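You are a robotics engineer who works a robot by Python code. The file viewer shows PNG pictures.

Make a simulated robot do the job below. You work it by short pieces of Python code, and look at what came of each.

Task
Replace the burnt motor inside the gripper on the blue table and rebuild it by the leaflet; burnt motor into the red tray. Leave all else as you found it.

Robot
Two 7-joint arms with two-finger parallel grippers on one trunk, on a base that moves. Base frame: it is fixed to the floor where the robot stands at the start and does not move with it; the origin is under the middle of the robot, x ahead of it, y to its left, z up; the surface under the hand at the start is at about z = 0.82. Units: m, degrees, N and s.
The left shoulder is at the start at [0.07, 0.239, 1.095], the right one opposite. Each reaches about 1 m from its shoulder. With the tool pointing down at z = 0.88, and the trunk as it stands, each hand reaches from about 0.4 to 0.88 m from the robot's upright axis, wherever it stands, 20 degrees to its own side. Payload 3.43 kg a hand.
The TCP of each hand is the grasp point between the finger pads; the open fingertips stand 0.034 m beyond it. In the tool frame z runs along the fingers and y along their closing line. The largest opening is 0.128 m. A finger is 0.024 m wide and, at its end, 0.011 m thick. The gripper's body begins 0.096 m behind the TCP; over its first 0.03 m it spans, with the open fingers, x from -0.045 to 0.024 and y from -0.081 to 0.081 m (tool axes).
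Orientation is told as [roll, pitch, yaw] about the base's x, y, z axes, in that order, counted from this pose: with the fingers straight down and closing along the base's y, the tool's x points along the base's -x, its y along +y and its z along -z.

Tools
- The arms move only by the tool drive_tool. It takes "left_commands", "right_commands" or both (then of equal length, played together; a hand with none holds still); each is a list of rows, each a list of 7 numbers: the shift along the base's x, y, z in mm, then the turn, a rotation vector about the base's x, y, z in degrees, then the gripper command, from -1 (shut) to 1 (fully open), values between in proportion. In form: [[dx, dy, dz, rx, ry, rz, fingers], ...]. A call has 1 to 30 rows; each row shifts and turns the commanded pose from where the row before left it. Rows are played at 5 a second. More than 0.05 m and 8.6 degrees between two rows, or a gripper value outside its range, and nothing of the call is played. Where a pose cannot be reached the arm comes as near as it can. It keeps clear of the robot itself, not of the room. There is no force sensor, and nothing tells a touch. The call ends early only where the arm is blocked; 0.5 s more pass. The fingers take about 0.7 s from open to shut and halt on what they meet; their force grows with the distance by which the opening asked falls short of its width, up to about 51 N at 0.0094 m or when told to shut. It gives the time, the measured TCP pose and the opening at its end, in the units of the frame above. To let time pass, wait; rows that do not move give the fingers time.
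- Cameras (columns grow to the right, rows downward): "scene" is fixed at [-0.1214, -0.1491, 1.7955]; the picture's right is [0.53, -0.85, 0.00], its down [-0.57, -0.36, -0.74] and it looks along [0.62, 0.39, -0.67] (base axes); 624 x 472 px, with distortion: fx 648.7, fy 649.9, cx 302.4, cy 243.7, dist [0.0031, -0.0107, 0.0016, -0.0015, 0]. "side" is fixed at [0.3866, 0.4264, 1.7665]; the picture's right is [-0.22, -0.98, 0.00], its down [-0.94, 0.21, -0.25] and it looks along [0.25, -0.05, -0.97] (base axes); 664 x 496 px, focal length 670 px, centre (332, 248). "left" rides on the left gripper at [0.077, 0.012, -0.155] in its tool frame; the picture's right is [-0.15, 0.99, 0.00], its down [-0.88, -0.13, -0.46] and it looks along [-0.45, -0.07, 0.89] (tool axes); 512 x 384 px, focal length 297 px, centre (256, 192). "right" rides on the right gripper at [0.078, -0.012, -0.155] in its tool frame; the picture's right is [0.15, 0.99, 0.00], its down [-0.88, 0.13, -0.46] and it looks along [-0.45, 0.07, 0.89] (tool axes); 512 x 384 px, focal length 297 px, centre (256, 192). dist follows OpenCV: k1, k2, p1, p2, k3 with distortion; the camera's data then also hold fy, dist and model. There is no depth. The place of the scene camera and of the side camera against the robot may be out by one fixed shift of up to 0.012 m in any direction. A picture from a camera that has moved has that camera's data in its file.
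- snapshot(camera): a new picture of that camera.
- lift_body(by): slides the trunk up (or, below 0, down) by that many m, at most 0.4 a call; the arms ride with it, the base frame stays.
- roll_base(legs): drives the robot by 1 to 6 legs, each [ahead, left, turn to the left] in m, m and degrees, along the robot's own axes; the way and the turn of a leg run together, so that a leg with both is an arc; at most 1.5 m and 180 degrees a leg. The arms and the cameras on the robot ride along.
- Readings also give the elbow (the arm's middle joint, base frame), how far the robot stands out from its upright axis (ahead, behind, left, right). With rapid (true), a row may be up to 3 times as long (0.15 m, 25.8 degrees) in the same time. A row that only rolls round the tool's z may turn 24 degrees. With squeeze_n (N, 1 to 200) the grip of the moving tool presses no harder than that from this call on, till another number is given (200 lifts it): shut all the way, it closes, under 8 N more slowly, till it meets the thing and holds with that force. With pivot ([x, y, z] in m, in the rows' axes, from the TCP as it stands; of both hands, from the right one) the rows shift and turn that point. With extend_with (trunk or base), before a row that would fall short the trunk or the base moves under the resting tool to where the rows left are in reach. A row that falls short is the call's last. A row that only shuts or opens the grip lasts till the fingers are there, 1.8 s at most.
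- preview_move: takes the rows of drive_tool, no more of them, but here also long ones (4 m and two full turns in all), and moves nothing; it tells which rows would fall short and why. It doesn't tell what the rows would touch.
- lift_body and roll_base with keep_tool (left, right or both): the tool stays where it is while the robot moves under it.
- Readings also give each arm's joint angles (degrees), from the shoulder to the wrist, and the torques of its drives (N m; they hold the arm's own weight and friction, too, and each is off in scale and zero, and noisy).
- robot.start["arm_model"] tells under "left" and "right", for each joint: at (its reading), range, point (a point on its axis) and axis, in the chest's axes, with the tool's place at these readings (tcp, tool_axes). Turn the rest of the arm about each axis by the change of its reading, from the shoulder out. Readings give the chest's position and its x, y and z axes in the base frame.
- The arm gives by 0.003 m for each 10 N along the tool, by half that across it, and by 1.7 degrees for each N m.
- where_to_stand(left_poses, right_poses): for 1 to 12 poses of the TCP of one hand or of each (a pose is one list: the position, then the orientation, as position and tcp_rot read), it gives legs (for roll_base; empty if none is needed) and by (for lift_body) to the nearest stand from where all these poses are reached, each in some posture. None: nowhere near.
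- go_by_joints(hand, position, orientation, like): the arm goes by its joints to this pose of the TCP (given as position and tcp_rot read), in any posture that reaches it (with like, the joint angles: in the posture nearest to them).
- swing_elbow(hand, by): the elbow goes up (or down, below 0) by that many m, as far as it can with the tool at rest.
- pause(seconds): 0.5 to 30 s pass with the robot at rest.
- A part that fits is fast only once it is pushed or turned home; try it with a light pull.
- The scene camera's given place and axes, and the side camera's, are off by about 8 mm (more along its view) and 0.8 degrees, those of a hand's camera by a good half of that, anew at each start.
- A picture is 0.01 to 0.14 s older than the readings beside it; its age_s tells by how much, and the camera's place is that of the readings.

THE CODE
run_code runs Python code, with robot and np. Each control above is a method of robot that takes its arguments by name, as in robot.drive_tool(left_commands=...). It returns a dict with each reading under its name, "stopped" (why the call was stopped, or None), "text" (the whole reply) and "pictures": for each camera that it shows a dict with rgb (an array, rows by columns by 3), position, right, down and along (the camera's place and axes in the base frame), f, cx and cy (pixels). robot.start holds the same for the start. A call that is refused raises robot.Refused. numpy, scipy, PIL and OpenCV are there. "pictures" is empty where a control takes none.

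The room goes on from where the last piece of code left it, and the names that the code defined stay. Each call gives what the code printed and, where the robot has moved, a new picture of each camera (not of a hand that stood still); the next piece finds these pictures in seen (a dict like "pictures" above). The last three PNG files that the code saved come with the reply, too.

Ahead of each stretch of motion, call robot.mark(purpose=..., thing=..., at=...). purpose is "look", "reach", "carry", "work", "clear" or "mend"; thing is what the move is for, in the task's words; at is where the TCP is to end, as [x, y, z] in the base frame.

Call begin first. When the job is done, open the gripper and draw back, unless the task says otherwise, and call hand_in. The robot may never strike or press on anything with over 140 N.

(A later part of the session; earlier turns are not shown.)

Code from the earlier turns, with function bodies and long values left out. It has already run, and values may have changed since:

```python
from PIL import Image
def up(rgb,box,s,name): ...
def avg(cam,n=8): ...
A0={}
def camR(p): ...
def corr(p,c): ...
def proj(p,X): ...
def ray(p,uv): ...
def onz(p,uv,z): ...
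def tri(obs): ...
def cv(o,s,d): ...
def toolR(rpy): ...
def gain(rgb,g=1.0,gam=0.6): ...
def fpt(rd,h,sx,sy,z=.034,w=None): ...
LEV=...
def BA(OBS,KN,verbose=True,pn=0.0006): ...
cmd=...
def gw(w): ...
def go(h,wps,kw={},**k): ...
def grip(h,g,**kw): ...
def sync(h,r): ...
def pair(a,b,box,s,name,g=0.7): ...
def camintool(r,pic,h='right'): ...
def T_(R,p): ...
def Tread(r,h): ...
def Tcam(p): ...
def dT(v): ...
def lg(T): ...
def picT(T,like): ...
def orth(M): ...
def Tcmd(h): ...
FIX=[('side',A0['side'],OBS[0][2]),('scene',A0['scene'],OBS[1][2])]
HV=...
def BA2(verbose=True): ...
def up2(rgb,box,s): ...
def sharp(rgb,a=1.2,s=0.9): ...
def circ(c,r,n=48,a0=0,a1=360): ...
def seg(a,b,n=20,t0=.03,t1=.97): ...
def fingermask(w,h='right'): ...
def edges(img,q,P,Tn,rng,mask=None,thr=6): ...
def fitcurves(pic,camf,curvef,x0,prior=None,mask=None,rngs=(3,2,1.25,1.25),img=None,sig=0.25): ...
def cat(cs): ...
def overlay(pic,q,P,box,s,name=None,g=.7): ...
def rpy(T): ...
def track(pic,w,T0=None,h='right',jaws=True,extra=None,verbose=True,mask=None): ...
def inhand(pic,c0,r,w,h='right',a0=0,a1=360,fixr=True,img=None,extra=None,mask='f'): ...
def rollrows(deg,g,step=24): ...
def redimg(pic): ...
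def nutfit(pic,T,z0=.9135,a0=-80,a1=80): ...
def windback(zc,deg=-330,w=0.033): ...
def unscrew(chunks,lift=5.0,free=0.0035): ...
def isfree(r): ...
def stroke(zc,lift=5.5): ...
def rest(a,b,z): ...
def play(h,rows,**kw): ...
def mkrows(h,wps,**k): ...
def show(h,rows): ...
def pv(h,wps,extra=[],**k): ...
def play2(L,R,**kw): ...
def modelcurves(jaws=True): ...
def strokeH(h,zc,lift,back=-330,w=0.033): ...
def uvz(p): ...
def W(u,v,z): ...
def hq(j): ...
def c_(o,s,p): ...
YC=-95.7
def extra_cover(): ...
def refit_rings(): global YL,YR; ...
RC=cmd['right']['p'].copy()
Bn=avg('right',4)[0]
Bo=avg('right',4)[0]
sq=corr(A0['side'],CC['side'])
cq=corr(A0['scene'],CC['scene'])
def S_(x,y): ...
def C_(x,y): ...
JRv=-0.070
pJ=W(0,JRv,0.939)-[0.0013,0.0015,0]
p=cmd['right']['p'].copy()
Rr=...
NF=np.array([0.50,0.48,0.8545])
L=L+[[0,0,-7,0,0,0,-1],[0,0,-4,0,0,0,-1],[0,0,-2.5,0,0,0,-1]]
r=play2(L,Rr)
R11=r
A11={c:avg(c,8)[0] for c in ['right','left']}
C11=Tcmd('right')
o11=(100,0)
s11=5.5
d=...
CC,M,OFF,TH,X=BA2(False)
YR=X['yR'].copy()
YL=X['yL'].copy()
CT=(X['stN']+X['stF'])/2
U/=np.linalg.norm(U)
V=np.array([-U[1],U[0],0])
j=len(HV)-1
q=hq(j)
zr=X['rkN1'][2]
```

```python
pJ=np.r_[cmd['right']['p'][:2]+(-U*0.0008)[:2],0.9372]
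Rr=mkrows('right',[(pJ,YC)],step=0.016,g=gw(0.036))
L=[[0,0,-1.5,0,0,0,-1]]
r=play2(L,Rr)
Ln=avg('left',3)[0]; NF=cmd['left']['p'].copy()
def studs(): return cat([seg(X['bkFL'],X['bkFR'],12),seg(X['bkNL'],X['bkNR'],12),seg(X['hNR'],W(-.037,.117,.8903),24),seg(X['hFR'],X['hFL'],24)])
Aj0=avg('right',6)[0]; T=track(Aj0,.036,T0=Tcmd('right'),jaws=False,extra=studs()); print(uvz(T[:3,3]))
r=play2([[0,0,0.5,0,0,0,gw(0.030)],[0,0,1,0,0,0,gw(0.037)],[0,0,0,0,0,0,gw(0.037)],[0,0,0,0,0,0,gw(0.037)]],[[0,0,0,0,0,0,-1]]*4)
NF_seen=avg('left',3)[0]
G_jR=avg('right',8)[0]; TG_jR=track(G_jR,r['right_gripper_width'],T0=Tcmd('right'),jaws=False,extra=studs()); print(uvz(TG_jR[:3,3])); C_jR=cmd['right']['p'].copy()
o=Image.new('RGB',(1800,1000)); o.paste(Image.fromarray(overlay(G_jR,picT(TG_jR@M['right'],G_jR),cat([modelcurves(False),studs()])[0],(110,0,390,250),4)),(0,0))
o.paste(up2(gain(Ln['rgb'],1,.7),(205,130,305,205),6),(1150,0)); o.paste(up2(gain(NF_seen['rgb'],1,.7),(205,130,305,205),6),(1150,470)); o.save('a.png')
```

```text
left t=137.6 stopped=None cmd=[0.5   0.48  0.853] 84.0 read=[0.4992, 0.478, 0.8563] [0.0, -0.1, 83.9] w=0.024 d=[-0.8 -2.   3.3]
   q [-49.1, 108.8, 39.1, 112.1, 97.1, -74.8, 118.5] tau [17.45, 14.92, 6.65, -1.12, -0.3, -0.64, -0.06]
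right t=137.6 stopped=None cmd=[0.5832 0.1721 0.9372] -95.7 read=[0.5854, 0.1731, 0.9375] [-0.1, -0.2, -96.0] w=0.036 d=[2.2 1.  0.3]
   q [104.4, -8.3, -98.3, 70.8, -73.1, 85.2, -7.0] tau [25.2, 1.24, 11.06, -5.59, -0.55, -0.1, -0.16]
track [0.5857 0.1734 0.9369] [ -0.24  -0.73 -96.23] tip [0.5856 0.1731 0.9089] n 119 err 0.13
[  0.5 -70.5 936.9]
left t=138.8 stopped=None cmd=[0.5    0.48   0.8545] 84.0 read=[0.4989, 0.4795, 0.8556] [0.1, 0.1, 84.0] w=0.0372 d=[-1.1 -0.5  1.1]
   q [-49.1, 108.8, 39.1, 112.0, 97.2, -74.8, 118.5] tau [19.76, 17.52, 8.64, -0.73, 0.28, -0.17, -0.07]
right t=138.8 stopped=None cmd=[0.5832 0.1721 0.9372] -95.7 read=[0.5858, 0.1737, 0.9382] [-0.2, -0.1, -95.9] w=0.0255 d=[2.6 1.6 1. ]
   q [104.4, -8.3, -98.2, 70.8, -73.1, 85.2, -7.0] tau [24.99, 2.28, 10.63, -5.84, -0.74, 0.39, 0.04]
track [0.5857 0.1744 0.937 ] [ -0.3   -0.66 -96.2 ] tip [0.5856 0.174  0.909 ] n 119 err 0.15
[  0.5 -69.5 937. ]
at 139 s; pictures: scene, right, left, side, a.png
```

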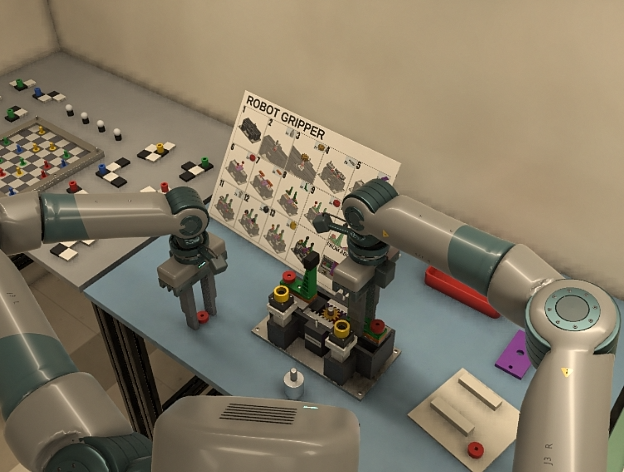

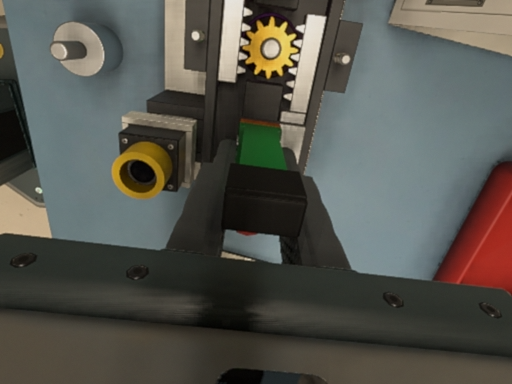

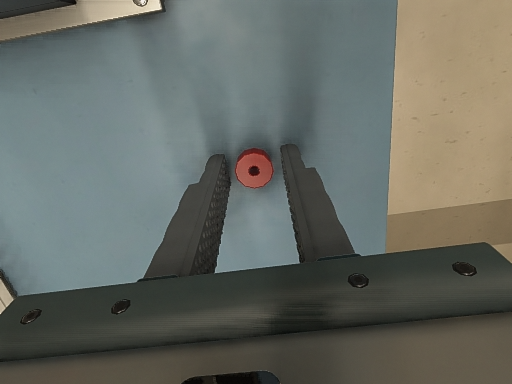

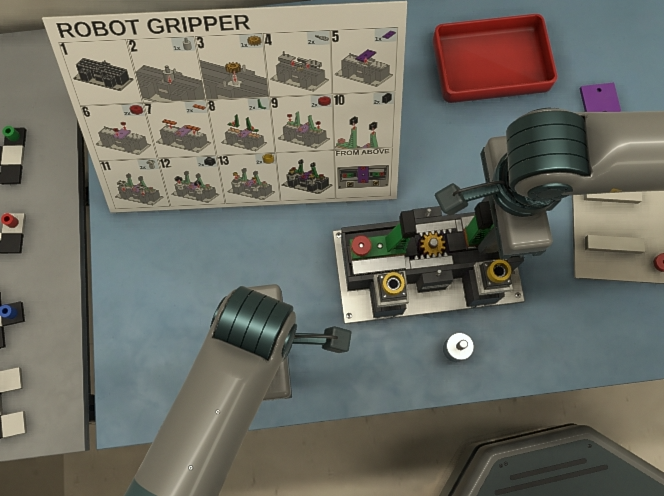

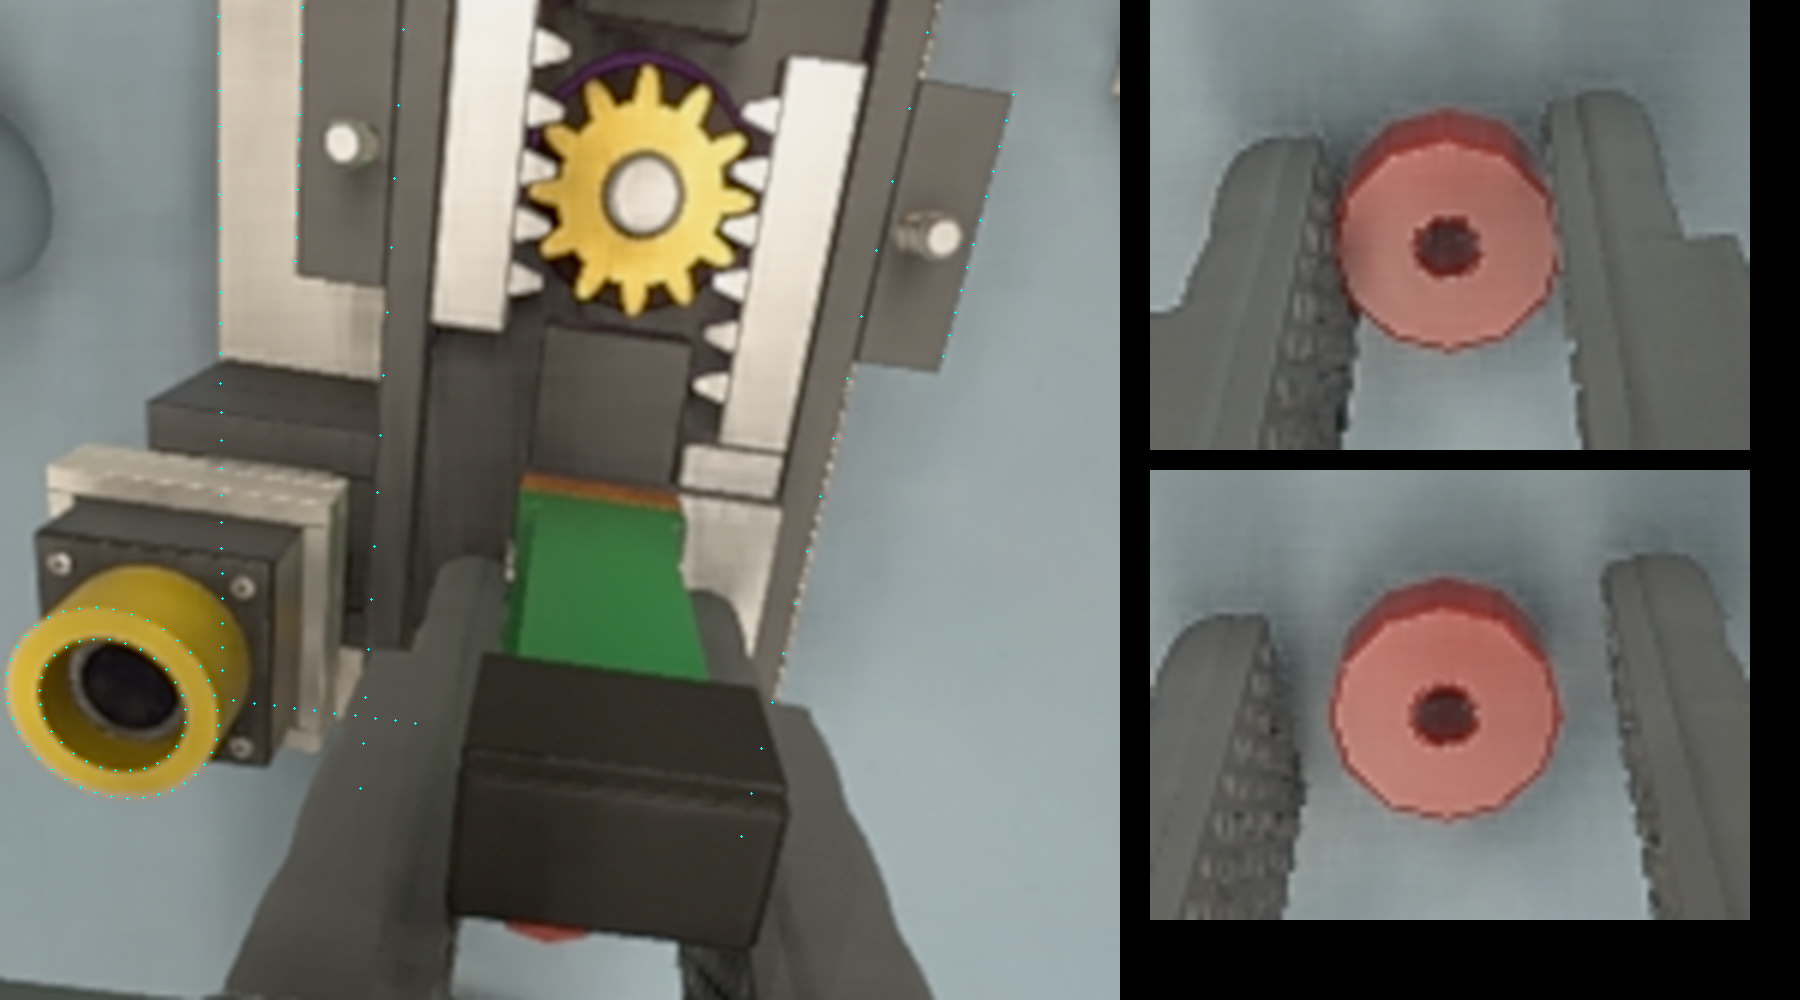

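```python
RJ=rest(0.0500,0.0485,0.88)
robot.mark(purpose='carry',thing='right jaw with its rack to the rest bar',at=RJ.tolist())
p=cmd['right']['p'].copy()
r=go('right',[(p+[0,0,0.006],YC)],step=0.003,ease=False)
if not r['stopped'] and r['right_position'][2]>p[2]+0.0035:
    r=go('right',[(p+[0,0,0.026],YC)],step=0.006,ease=False)
B={c:avg(c,6)[0] for c in ['right','scene']}
o=Image.new('RGB',(1700,800)); o.paste(up2(gain(B['right']['rgb'],1,.7),(170,0,380,250),3.2),(0,0)); o.paste(up2(gain(B['scene']['rgb'],1,.6),(300,265,400,345),10),(690,0)); o.save('a.png')
```

```text
t=139.8 stopped=None cmd=[0.5832 0.1721 0.9432] [  0.    0.  -95.7] read=[0.5853, 0.1747, 0.9421] [-0.2, -0.2, -95.9] w=0.0255 d=[ 2.1  2.6 -1.1]
   q [104.8, -8.2, -98.0, 70.9, -72.8, 85.5, -6.9] tau [26.46, 1.85, 12.47, -5.89, -0.53, 0.1, -0.01] chest [0.0051, 0.0009, 1.0939]
t=141.1 stopped=None cmd=[0.5832 0.1721 0.9632] [  0.    0.  -95.7] read=[0.585, 0.1725, 0.9635] [-0.2, -0.2, -95.9] w=0.0255 d=[1.8 0.4 0.3]
   q [106.3, -8.3, -96.8, 69.9, -71.7, 87.2, -7.6] tau [25.82, 1.31, 12.3, -6.34, -0.48, -0.14, 0.01] chest [0.005, 0.0009, 1.0939]
at 141 s; pictures: scene, right, side, a.png
```

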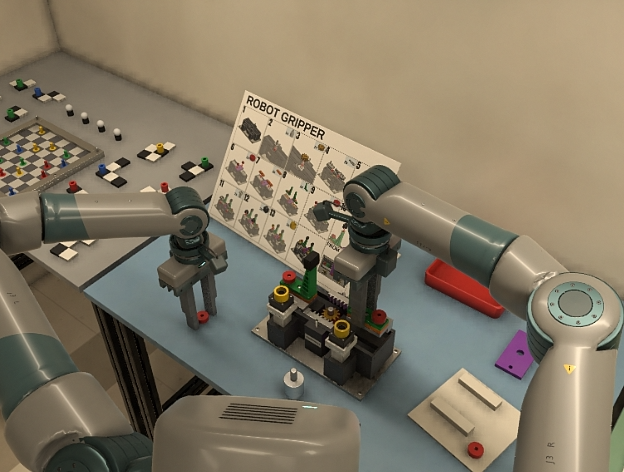

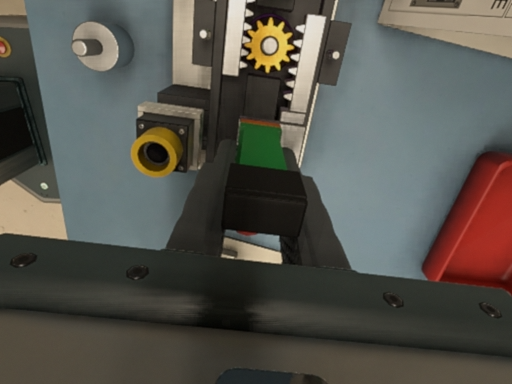

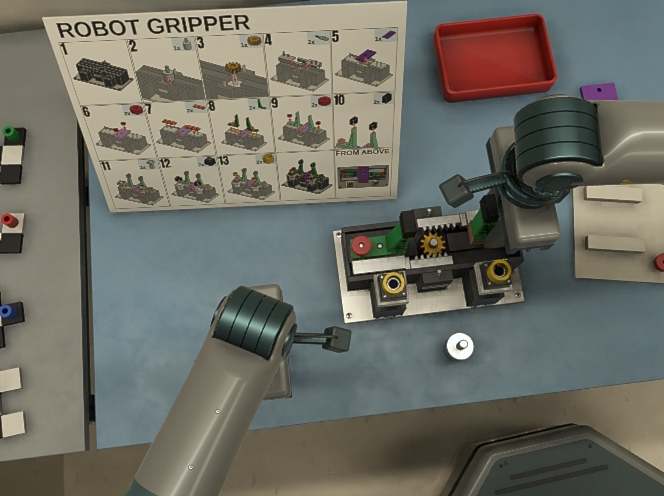

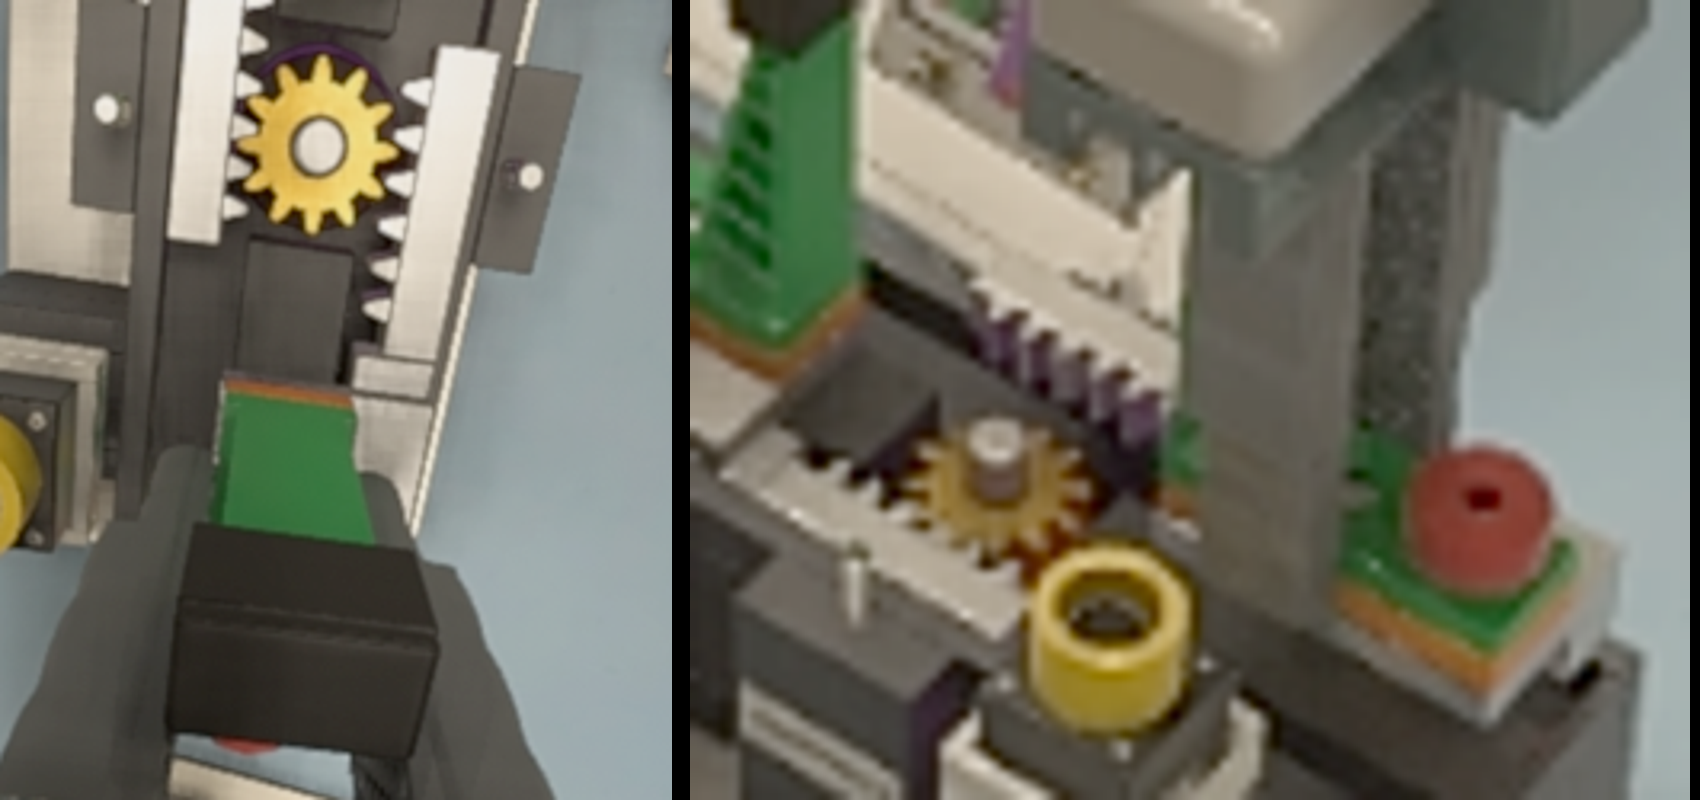

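```python
E1=(X['rFL']-X['rNL']); E1[2]=0; E1/=np.linalg.norm(E1); E2=np.array([E1[1],-E1[0],0]); RO=X['rNL'].copy()
YRST=np.degrees(np.arctan2(E1[1],E1[0]))-90
bc=(X['b2NL']+X['b2NR']+X['b2FL']+X['b2FR'])/4
RJ=bc-E2*0.0065-[0.002,0.0013,0]; RJ[2]=0.8805; print(RJ,YRST)
p=cmd['right']['p'].copy()
Rr=mkrows('right',[((p[0],p[1],0.995),YC),(np.r_[(p-V*0.13)[:2],0.995],-99),((RJ[0],RJ[1],0.96),YRST),((RJ[0],RJ[1],0.90),YRST)],step=0.026,rstep=6,blend=0.015)
pJL=W(0,0.0652,0.9372)
pl=cmd['left']['p'].copy(); YLf=YC+180
L=mkrows('left',[(pl+[0,0,0.10],YLf),((0.53,0.43,1.06),YLf),((pJL[0],pJL[1],1.075),YLf),((pJL[0],pJL[1],0.985),YLf)],step=0.035,rstep=7,blend=0.02,g=gw(0.042))
show('left',L); print(len(L),len(Rr))
for h,rows in (('left',L),('right',Rr)):
    t=robot.preview_move(**{h+'_commands':rows})['text']; assert 'every row' in t,t
r=play2(L,Rr)
R12=r; A12={c:avg(c,6)[0] for c in ['right','left','scene']}; C12=Tcmd('right'); C12L=Tcmd('left')
o=Image.new('RGB',(1900,1000)); o.paste(up2(gain(A12['right']['rgb'],1,.8),(150,0,400,250),3.6),(0,0)); o.paste(up2(gain(A12['left']['rgb'],1,.7),(150,0,400,250),4),(900,0)); o.save('a.png')
```

```text
[ 0.5492 -0.0195  0.8805] -106.4963031594008
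[[ 0.5    0.48   0.873 84.056]
 [ 0.5    0.48   0.907 84.158]
 [ 0.5    0.48   0.941 84.258]
 [ 0.505  0.471  0.973 84.3  ]
 [ 0.514  0.457  1.003 84.3  ]
 [ 0.522  0.443  1.033 84.3  ]
 [ 0.533  0.424  1.058 84.3  ]
 [ 0.55   0.395  1.064 84.3  ]
 [ 0.566  0.366  1.068 84.3  ]
 [ 0.583  0.337  1.072 84.3  ]
 [ 0.598  0.31   1.065 84.3  ]
 [ 0.599  0.308  1.031 84.3  ]
 [ 0.599  0.308  0.997 84.3  ]
 [ 0.599  0.308  0.985 84.3  ]]
14 13
Traceback (most recent call last):
  File "code57", line 13, in <module>
    t=robot.preview_move(**{h+'_commands':rows})['text']; assert 'every row' in t,t
                                                                 ^^^^^^^^^^^^^^^^
AssertionError: left hand would fall short: row 12, 13, 14 (row 12: the arm would meet the other arm; short by 0.014 m and 0.0 degrees; the last pose is in reach with the trunk moved by -0.1 m; with extend_with the robot looks for a place from which the rows are in reach)
at 141 s; pictures: scene, side
```

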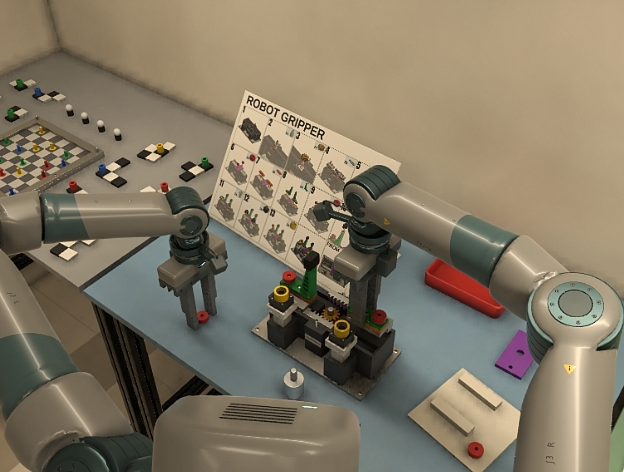

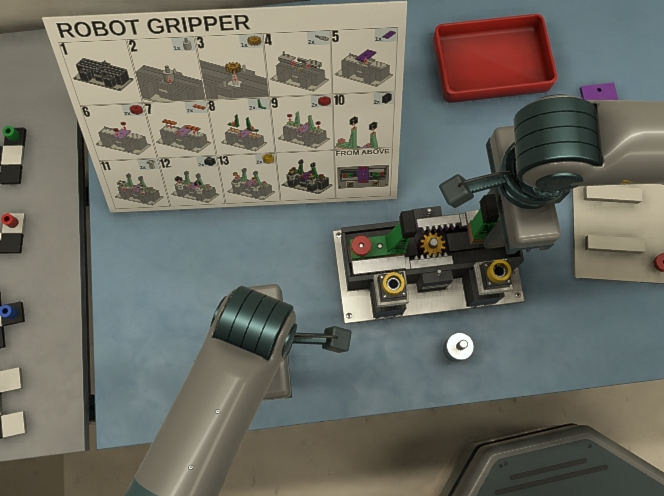

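```python
def pad2(L,R):
    n=max(len(L),len(R)); return L+[[0,0,0,0,0,0,L[-1][6]]]*(n-len(L)),R+[[0,0,0,0,0,0,R[-1][6]]]*(n-len(R))
L,Rr=pad2(L,Rr)
t=robot.preview_move(left_commands=L,right_commands=Rr)['text']; print(t); assert 'every row' in t
r=play2(L,Rr)
R12=r; A12={c:avg(c,6)[0] for c in ['right','left','scene']}; C12=Tcmd('right'); C12L=Tcmd('left')
o=Image.new('RGB',(1900,1000)); o.paste(up2(gain(A12['right']['rgb'],1,.8),(150,0,400,250),3.6),(0,0)); o.paste(up2(gain(A12['left']['rgb'],1,.7),(150,0,400,250),4),(900,0)); o.save('a.png')
```

```text
every row is in reach
left t=144.4 stopped=None cmd=[0.5988 0.3084 0.985 ] 84.3 read=[0.5974, 0.3104, 0.9881] [0.1, 0.0, 84.4] w=0.0413 d=[-1.4  2.   3.1]
   q [-49.1, 136.1, 49.3, 100.8, 116.4, -76.3, 128.1] tau [28.86, 9.13, 7.86, -2.47, 0.05, -0.13, -0.13]
right t=144.4 stopped=None cmd=[ 0.5492 -0.0195  0.9   ] -106.5 read=[0.5504, -0.0199, 0.8999] [0.0, 0.0, -106.6] w=0.0255 d=[ 1.2 -0.4 -0.1]
   q [104.9, 18.1, -102.7, 104.1, -78.2, 79.0, 9.5] tau [24.83, -1.79, 12.61, -5.35, -0.43, -0.11, 0.03]
at 144 s; pictures: scene, right, left, side, a.png
```

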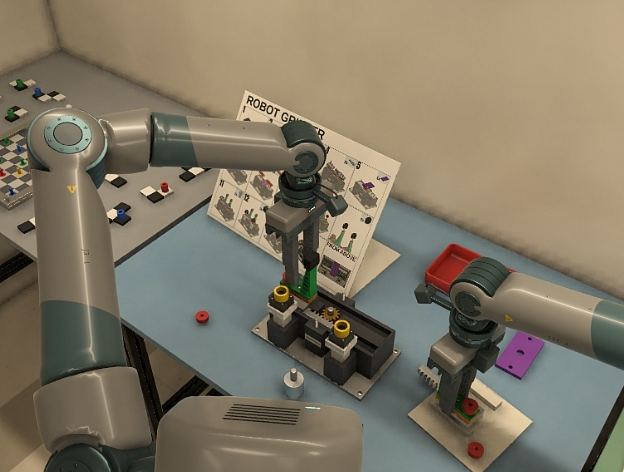

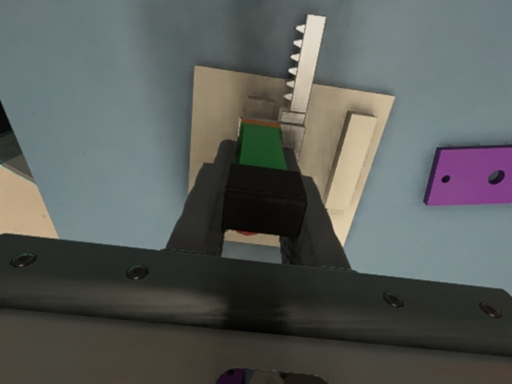

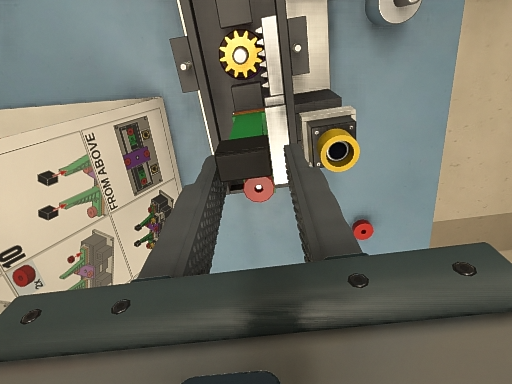

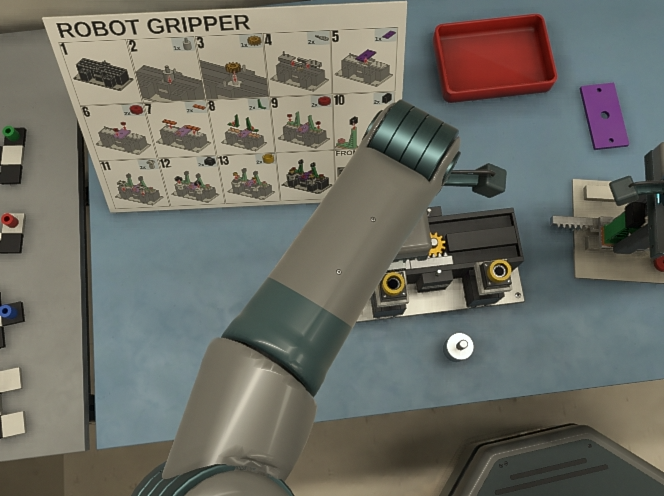

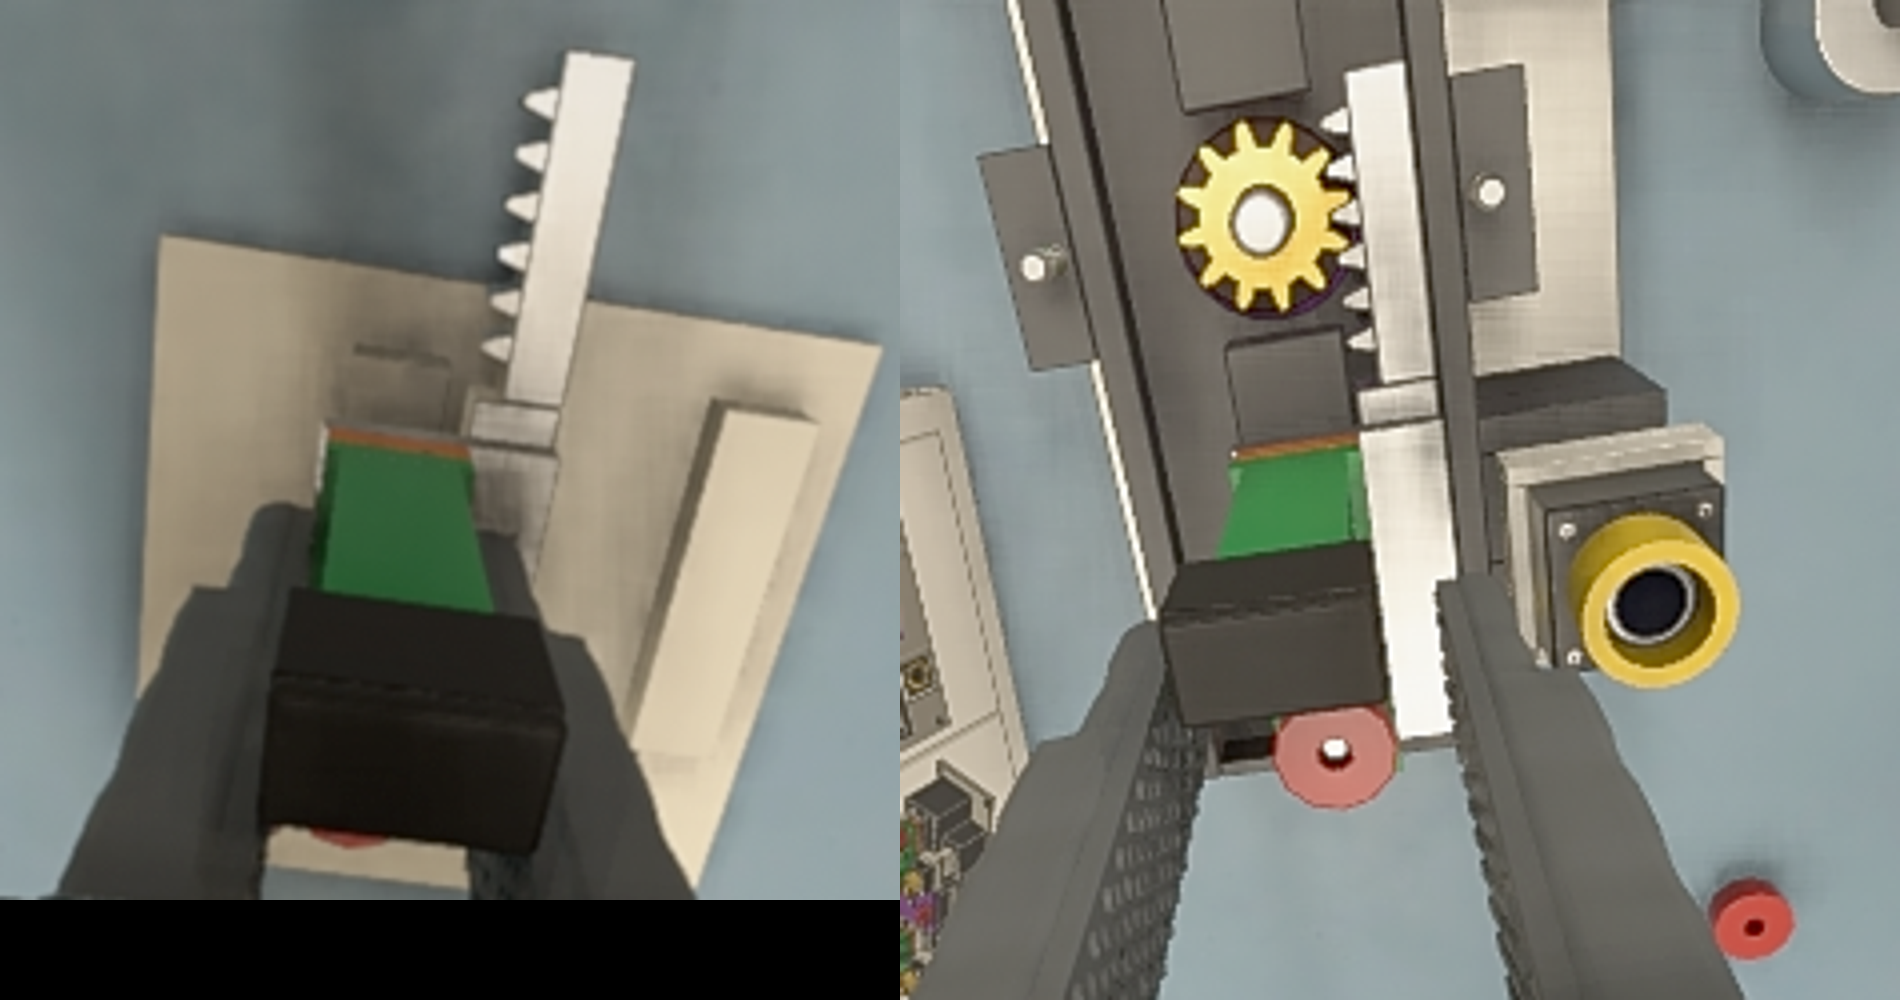

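```python
d=cv((150,0),3.6,dict(rNL=(161,236),rFL=(882,347),b1NL=(727,409),b1NR=(636,748)))
HV.append(dict(h='right',pic=A12['right'],rd=R12,d=d,cmd=C12))
d=cv((150-225,0),4,dict(yL=(1660,613),qL1=(1706,510),qL3=(1567,530),stN=(1491,191),stF=(1035,267),shaft=(1261,220),nL2=(1335,752),bkFR=(979,156),bkFL=(1033,371),bkNR=(1522,65),bkNL=(1538,291),rkN1=(1402,62),rkN2=(1346,73)))
HV.append(dict(h='left',pic=A12['left'],rd=R12,d=d,cmd=None))
HV[10]['d'].pop('kRo1')
def update():
    global CC,M,OFF,TH,X,YR,YL,CT,U,V
    CC,M,OFF,TH,X=BA2(False); YR=X['yR'].copy(); YL=X['yL'].copy(); CT=(X['stN']+X['stF'])/2; U=X['stF']-X['stN']; U[2]=0; U/=np.linalg.norm(U); V=np.array([-U[1],U[0],0])
    print('CT',CT,np.degrees(np.arctan2(U[1],U[0])))
def rep(j):
    j=j%len(HV); q=hq(j); d=HV[j]['d']; print(TH[j][:3,3],rpy(TH[j]),uvz(TH[j][:3,3]),{k:round(float(np.linalg.norm(proj(q,X[k])-d[k])),1) for k in d if k in X})
update(); rep(-2); rep(-1); print(M['left'][:3,3],M['right'][:3,3])
bc=(X['b2NL']+X['b2NR']+X['b2FL']+X['b2FR'])/4
print('bar in tool',np.linalg.inv(TH[-2])@np.r_[bc,1]); print('nL2',uvz(X['nL2']),uvz(X['bkNL']))
print('pad',[uvz(onz(hq(len(HV)-1),c_((-75,0),4,p),1.0068)).tolist() for p in [(1163,622),(1371,595),(1184,725),(1383,700)]])
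```

```text
CT [0.5922 0.2431 0.9101] -5.747669173390641
[ 0.551  -0.0181  0.8998] [  -0.0382    0.0151 -106.5502] [ -14.8 -264.   899.8] {'rNL': 0.2, 'rFL': 0.3, 'b1NL': 0.2, 'b1NR': 1.5}
[0.5979 0.3092 0.9884] [ 0.0781  0.0412 84.3648] [ -0.9  66.3 988.4] {'yL': 0.3, 'qL1': 0.2, 'qL3': 0.3, 'stN': 0.5, 'stF': 0.1, 'shaft': 1.0, 'nL2': 0.2, 'bkFR': 0.2, 'bkFL': 0.3, 'bkNR': 0.1, 'bkNL': 0.4, 'rkN1': 0.4, 'rkN2': 0.2}
[ 0.0756  0.0124 -0.1559] [ 0.0709 -0.01   -0.153 ]
bar in tool [-0.0058  0.      0.0651  1.    ]
nL2 [  0.4  96.6 928.5] [-51.2  19.5 891.4]
pad [[13.9, 37.5, 1006.8], [-11.7, 37.8, 1006.8], [14.1, 51.5, 1006.8], [-11.4, 51.7, 1006.8]]
at 144 s; pictures: none, as the robot has not moved
```

```python
pl=cmd['left']['p'].copy(); pJL=pl+U*0.0012; pJL[2]=0.9365
L=mkrows('left',[(pJL,YLf)],step=0.016,g=gw(0.036))
p=cmd['right']['p'].copy()
Rr=mkrows('right',[(p+[0,0,-0.016],YRST)],step=0.006)
r=play2(L,Rr); t0=r['right_joint torques'][0]
for i in range(4):
    r=play('right',[[0,0,-1.7,0,0,0,-1]])
    if r['right_joint torques'][0]<t0-2.0: break
RJ=cmd['right']['p'].copy(); Bn=avg('right',4)[0]
def studs(): return cat([seg(X['bkFL'],X['bkFR'],12),seg(X['bkNL'],X['bkNR'],12),seg(X['hNR'],W(-.037,.117,X['hNR'][2]),24),seg(X['hFR'],X['hFL'],24),circ(X['stN'],.0024,10),circ(X['stF'],.0024,10)])
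Aj0=avg('left',4)[0]; T=track(Aj0,.036,T0=Tcmd('left'),h='left',jaws=False,extra=studs()); print(uvz(T[:3,3]))
o=Image.new('RGB',(1700,880)); o.paste(up2(gain(Bn['rgb'],1,.8),(190,0,390,250),3.5),(0,0)); o.paste(Image.fromarray(overlay(Aj0,picT(T@M['left'],Aj0),cat([modelcurves(False),studs()])[0],(140,0,420,250),3.5)),(710,0)); o.save('a.png')
```

```text
left t=145.9 stopped=None cmd=[0.6    0.3083 0.9365] 84.3 read=[0.6001, 0.3086, 0.9381] [0.3, 0.1, 84.4] w=0.0356 d=[0.1 0.3 1.6]
   q [-53.6, 136.0, 48.4, 102.1, 112.9, -71.9, 129.6] tau [29.62, 8.33, 7.94, -2.07, 0.07, -0.13, -0.03]
right t=145.9 stopped=None cmd=[ 0.5492 -0.0195  0.884 ] -106.5 read=[0.552, -0.0184, 0.884] [0.0, -0.1, -106.6] w=0.0255 d=[2.8 1.1 0. ]
   q [103.6, 17.9, -103.5, 104.1, -79.6, 78.1, 9.8] tau [24.93, -1.73, 13.07, -4.03, -0.6, -0.26, -0.07]
t=146.5 stopped=None cmd=[ 0.5492 -0.0195  0.8823] [   0.     0.  -106.5] read=[0.5521, -0.0181, 0.8835] [0.0, -0.1, -106.6] w=0.0255 d=[2.9 1.4 1.2]
   q [103.6, 17.9, -103.5, 104.1, -79.6, 78.1, 9.8] tau [24.28, -1.95, 12.48, -4.4, -0.63, -0.28, 0.02] chest [0.0053, -0.0003, 1.0946]
t=146.9 stopped=None cmd=[ 0.5492 -0.0195  0.8806] [   0.     0.  -106.5] read=[0.5509, -0.0201, 0.8826] [0.1, -0.1, -106.6] w=0.0255 d=[ 1.7 -0.6  2. ]
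   q [103.6, 17.9, -103.5, 104.2, -79.8, 78.0, 9.9] tau [23.09, -1.16, 11.08, -4.86, -0.61, -0.26, 0.16] chest [0.0051, -0.0002, 1.0947]
t=147.3 stopped=None cmd=[ 0.5492 -0.0195  0.8789] [   0.     0.  -106.5] read=[0.5509, -0.0201, 0.8826] [0.2, -0.1, -106.5] w=0.0255 d=[ 1.7 -0.6  3.7]
   q [103.5, 17.8, -103.5, 104.1, -79.8, 78.1, 9.9] tau [20.85, -2.34, 9.21, -4.65, -0.85, -0.49, 0.08] chest [0.0047, -0.0006, 1.0946]
track [0.6005 0.308  0.9382] [ 0.23 -0.83 84.45] tip [0.6005 0.3084 0.9102] n 127 err 0.14
[  1.8  65.4 938.2]
at 147 s; pictures: scene, right, left, side, a.png
```

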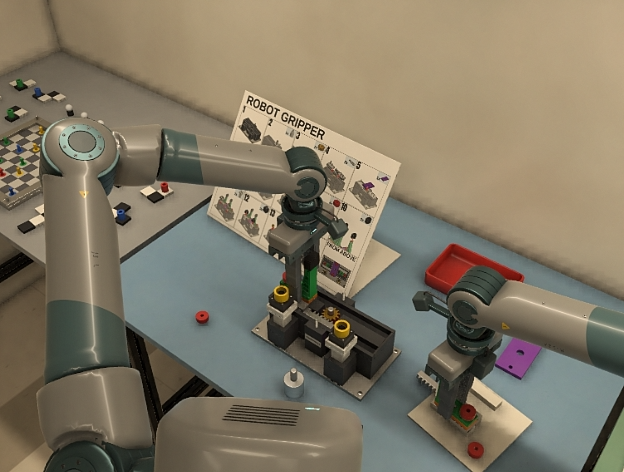

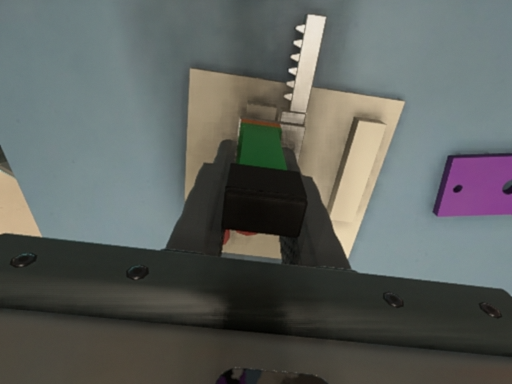

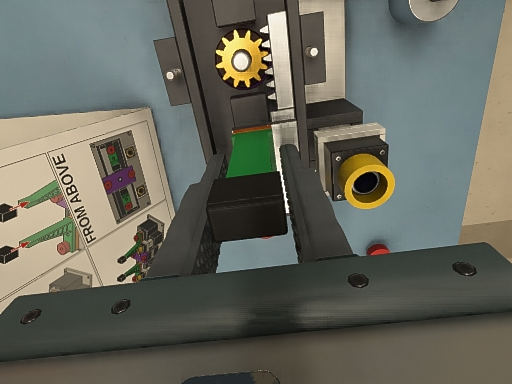

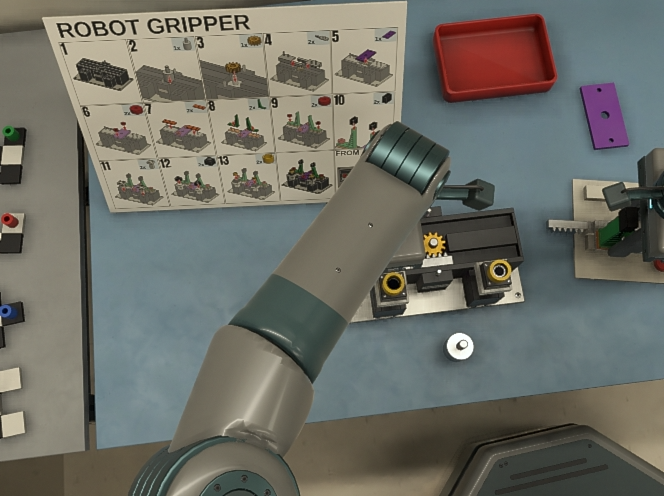

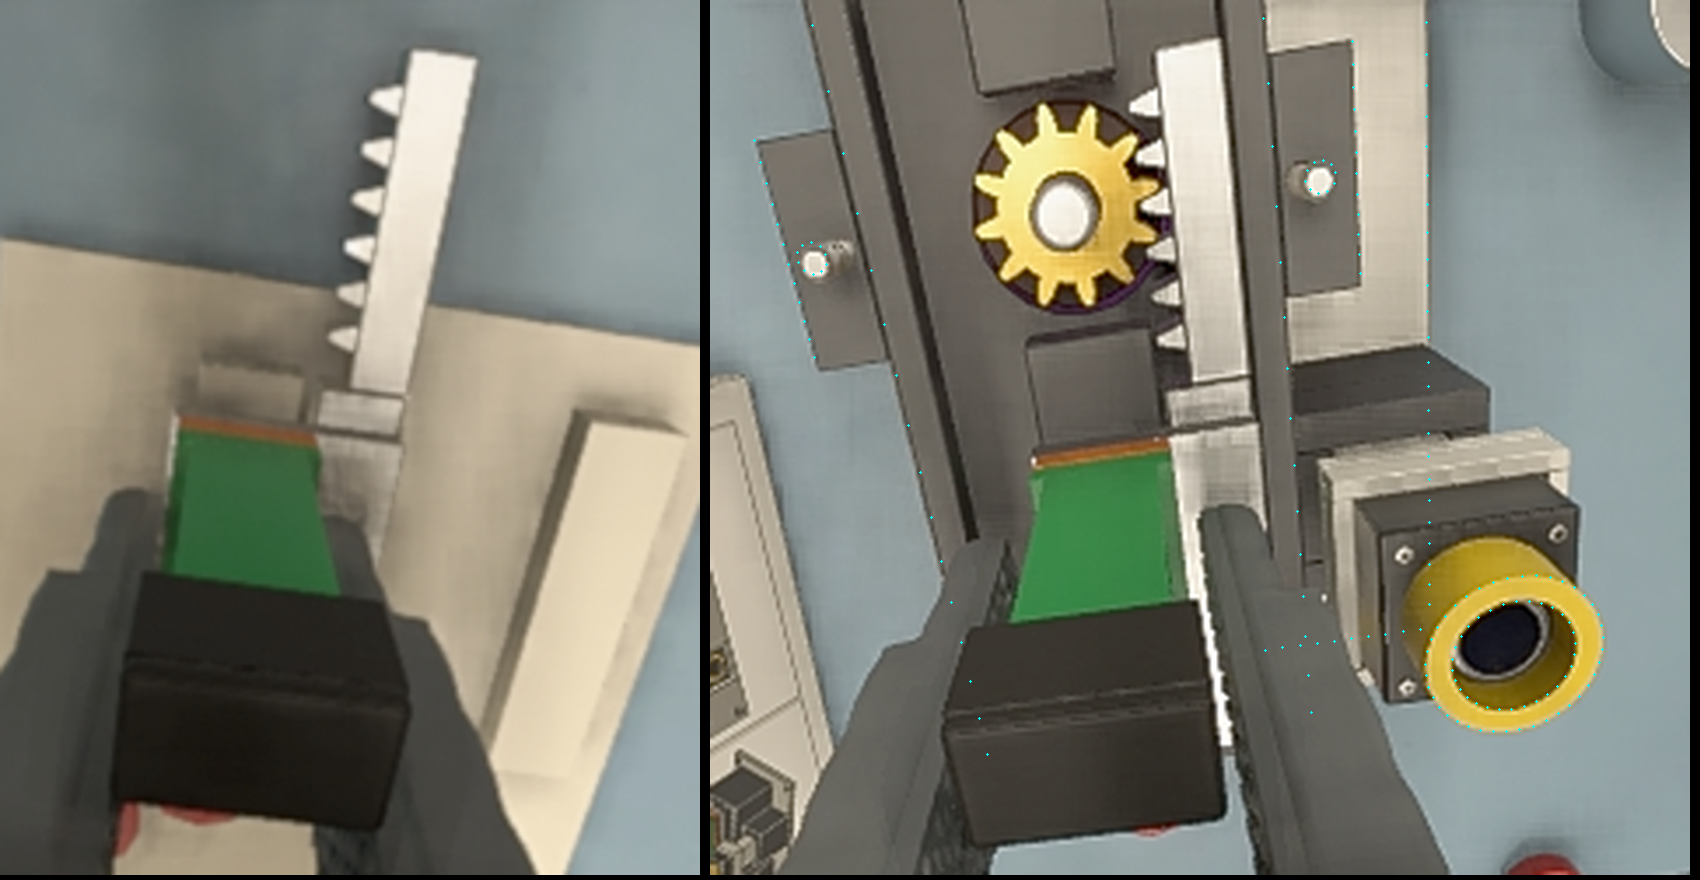

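```python
robot.mark(purpose='clear',thing='right jaw on its rest (left hand grips the left jaw)',at=[float(RJ[0]),float(RJ[1]),1.0])
L=[[-0.5,0,0,0,0,0,-1]]+[[0,0,0,0,0,0,-1]]*4
Rr=[[0,0,2.3,0,0,0,-1],[0,0,0,0,0,0,gw(0.029)],[0,0,0,0,0,0,gw(0.033)],[0,0,0,0,0,0,gw(0.037)],[0,0,0,0,0,0,gw(0.040)]]
r=play2(L,Rr); RJ=cmd['right']['p'].copy()
RJ_seen=avg('right',6)[0]; G_jL=avg('left',6)[0]; C_jL=cmd['left']['p'].copy(); sc=avg('scene',4)[0]
TG_jL=track(G_jL,.0255,T0=Tcmd('left'),h='left',jaws=False,extra=studs()); print(uvz(TG_jL[:3,3]))
o=Image.new('RGB',(1800,750)); o.paste(up2(gain(RJ_seen['rgb'],1,.8),(190,0,350,250),3),(0,0)); o.paste(up2(gain(G_jL['rgb'],1,.7),(170,0,350,250),3),(490,0)); o.paste(up2(gain(sc['rgb'],1,.7),(410,360,500,450),8),(1050,0)); o.save('a.png')
```

```text
left t=148.4 stopped=None cmd=[0.5995 0.3083 0.9365] 84.3 read=[0.6, 0.3076, 0.9383] [-0.1, 0.0, 84.4] w=0.0255 d=[ 0.5 -0.7  1.8]
   q [-53.4, 135.8, 48.3, 102.6, 112.6, -71.7, 130.0] tau [30.63, 8.75, 8.04, -2.24, -0.13, 0.08, -0.04]
right t=148.4 stopped=None cmd=[ 0.5492 -0.0195  0.8812] -106.5 read=[0.5496, -0.0178, 0.8818] [0.2, -0.4, -106.5] w=0.0374 d=[0.4 1.7 0.6]
   q [103.5, 17.7, -103.6, 104.2, -79.8, 78.2, 10.1] tau [25.17, -1.0, 12.27, -4.52, -0.51, 0.06, 0.01]
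track [0.5992 0.3082 0.9379] [ 0.09 -0.7  84.65] tip [0.5992 0.3085 0.9099] n 131 err 0.22
[  0.4  65.5 937.9]
at 148 s; pictures: scene, right, left, side, a.png
```

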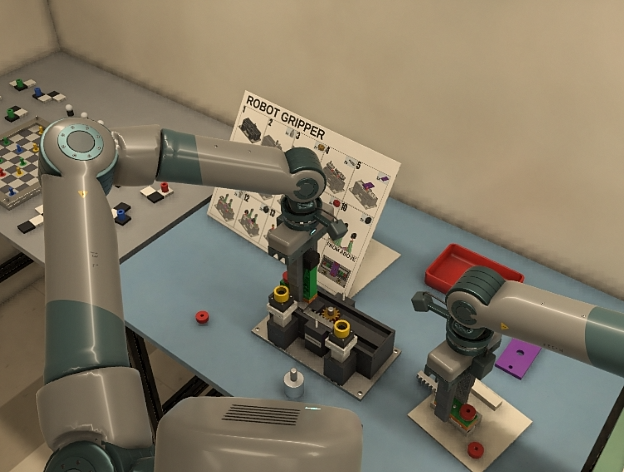

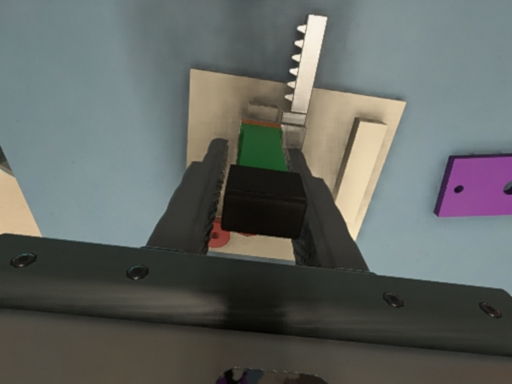

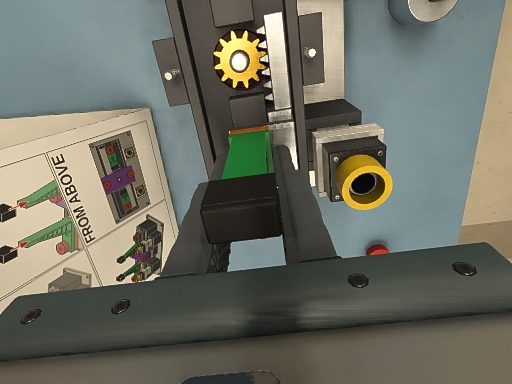

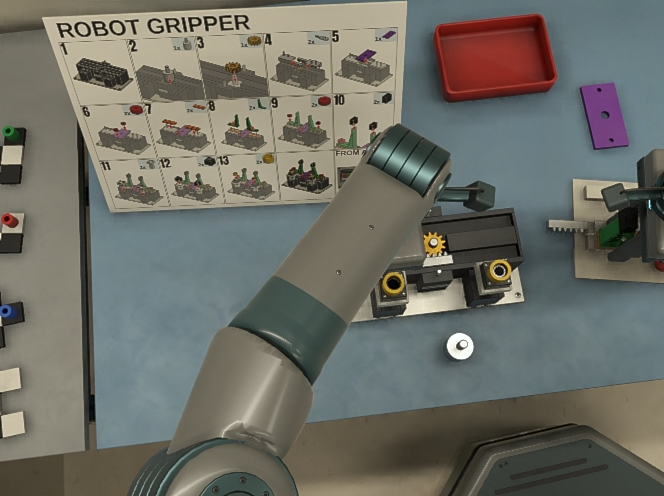

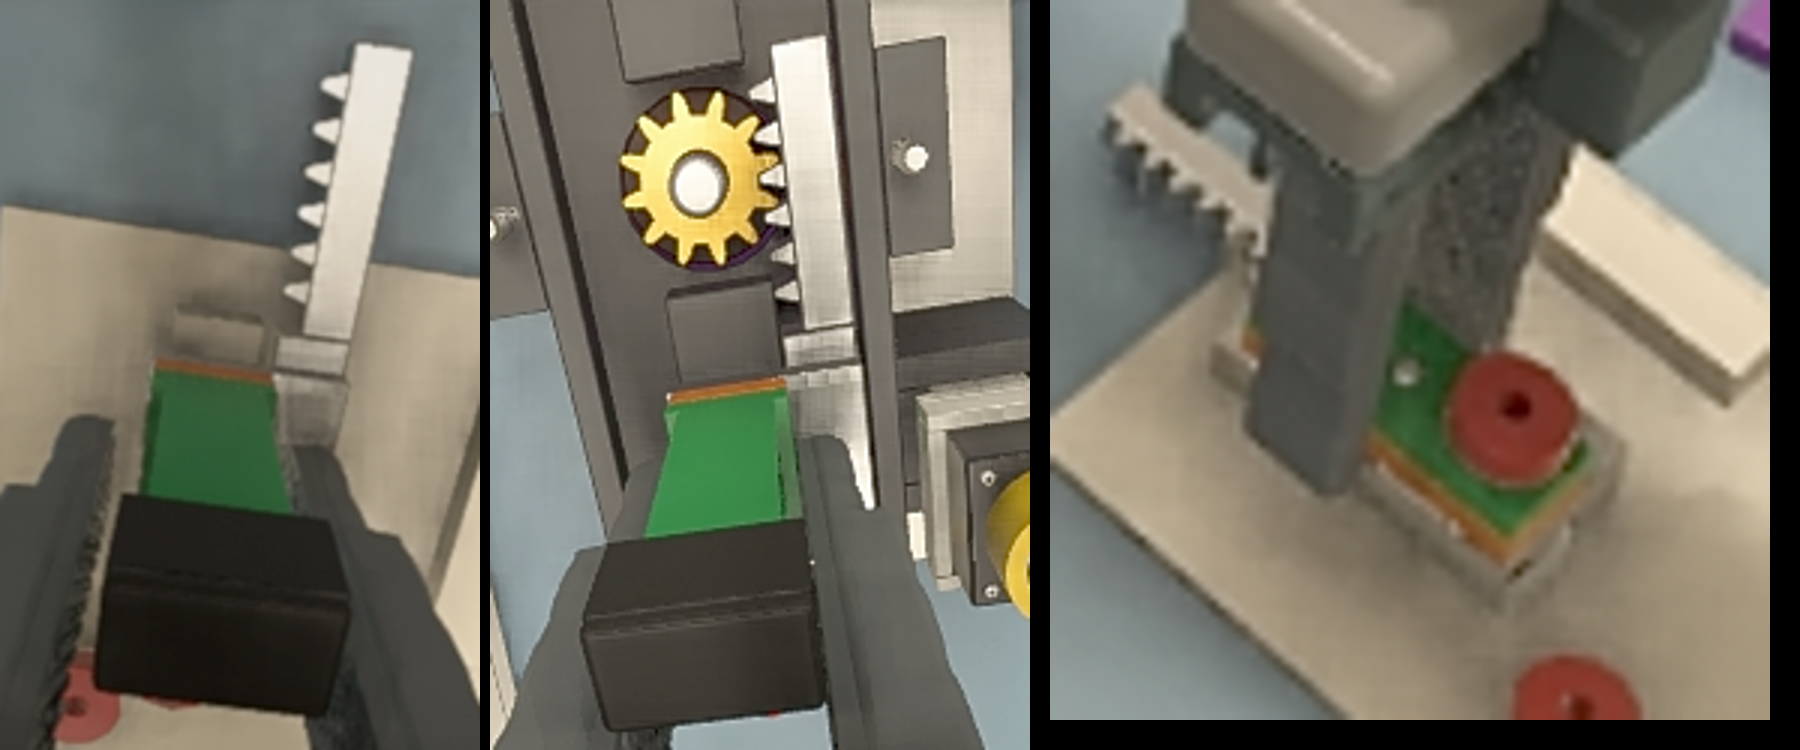

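```python
robot.mark(purpose='carry',thing='left jaw with its rack, held aside',at=[0.53,0.53,1.04])
pl=cmd['left']['p'].copy(); p=cmd['right']['p'].copy()
L=[[0,0,z,0,0,0,-1] for z in (2,3,4,5,6,6)]
Rr=mkrows('right',[(p+[0,0,0.145],YRST)],step=0.03,n=6,g=gw(0.044),gfrac=(0,0.3))
r=play2(L,Rr)
B={c:avg(c,4)[0] for c in ['left','right']}
pair(G_jL['rgb'],B['left']['rgb'],(170,0,350,250),3,'a.png')
sq=corr(A0['side'],CC['side']); cq=corr(A0['scene'],CC['scene'])
tr=[tri([(sq,a),(cq,b)]) for a,b in (((436,25),(451,243.5)),((543,14.5),(523.5,276.5)),((556.5,80),(498,308)),((448,93.5),(425.5,271)))]
print(np.array(tr),np.mean(tr,0))
```

```text
left t=150.2 stopped=None cmd=[0.5995 0.3083 0.9625] 84.3 read=[0.601, 0.3076, 0.9636] [0.0, -0.1, 84.4] w=0.0255 d=[ 1.5 -0.7  1.1]
   q [-51.3, 136.3, 48.8, 101.4, 114.7, -74.1, 128.9] tau [31.27, 9.47, 8.64, -2.81, 0.29, -0.34, -0.14]
right t=150.2 stopped=None cmd=[ 0.5492 -0.0195  1.0262] -106.5 read=[0.5504, -0.0194, 1.0268] [-0.2, 0.0, -106.4] w=0.0443 d=[1.2 0.1 0.6]
   q [114.1, 18.1, -95.8, 98.6, -67.0, 88.5, 5.2] tau [23.86, -1.22, 11.96, -5.66, -0.47, 0.0, 0.08]
[[ 0.9338  0.142   0.852 ]
 [ 0.9147 -0.0218  0.8542]
 [ 0.8037 -0.008   0.855 ]
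 [ 0.8197  0.1531  0.8558]] [0.868  0.0663 0.8543]
at 150 s; pictures: scene, right, left, side, a.png
```

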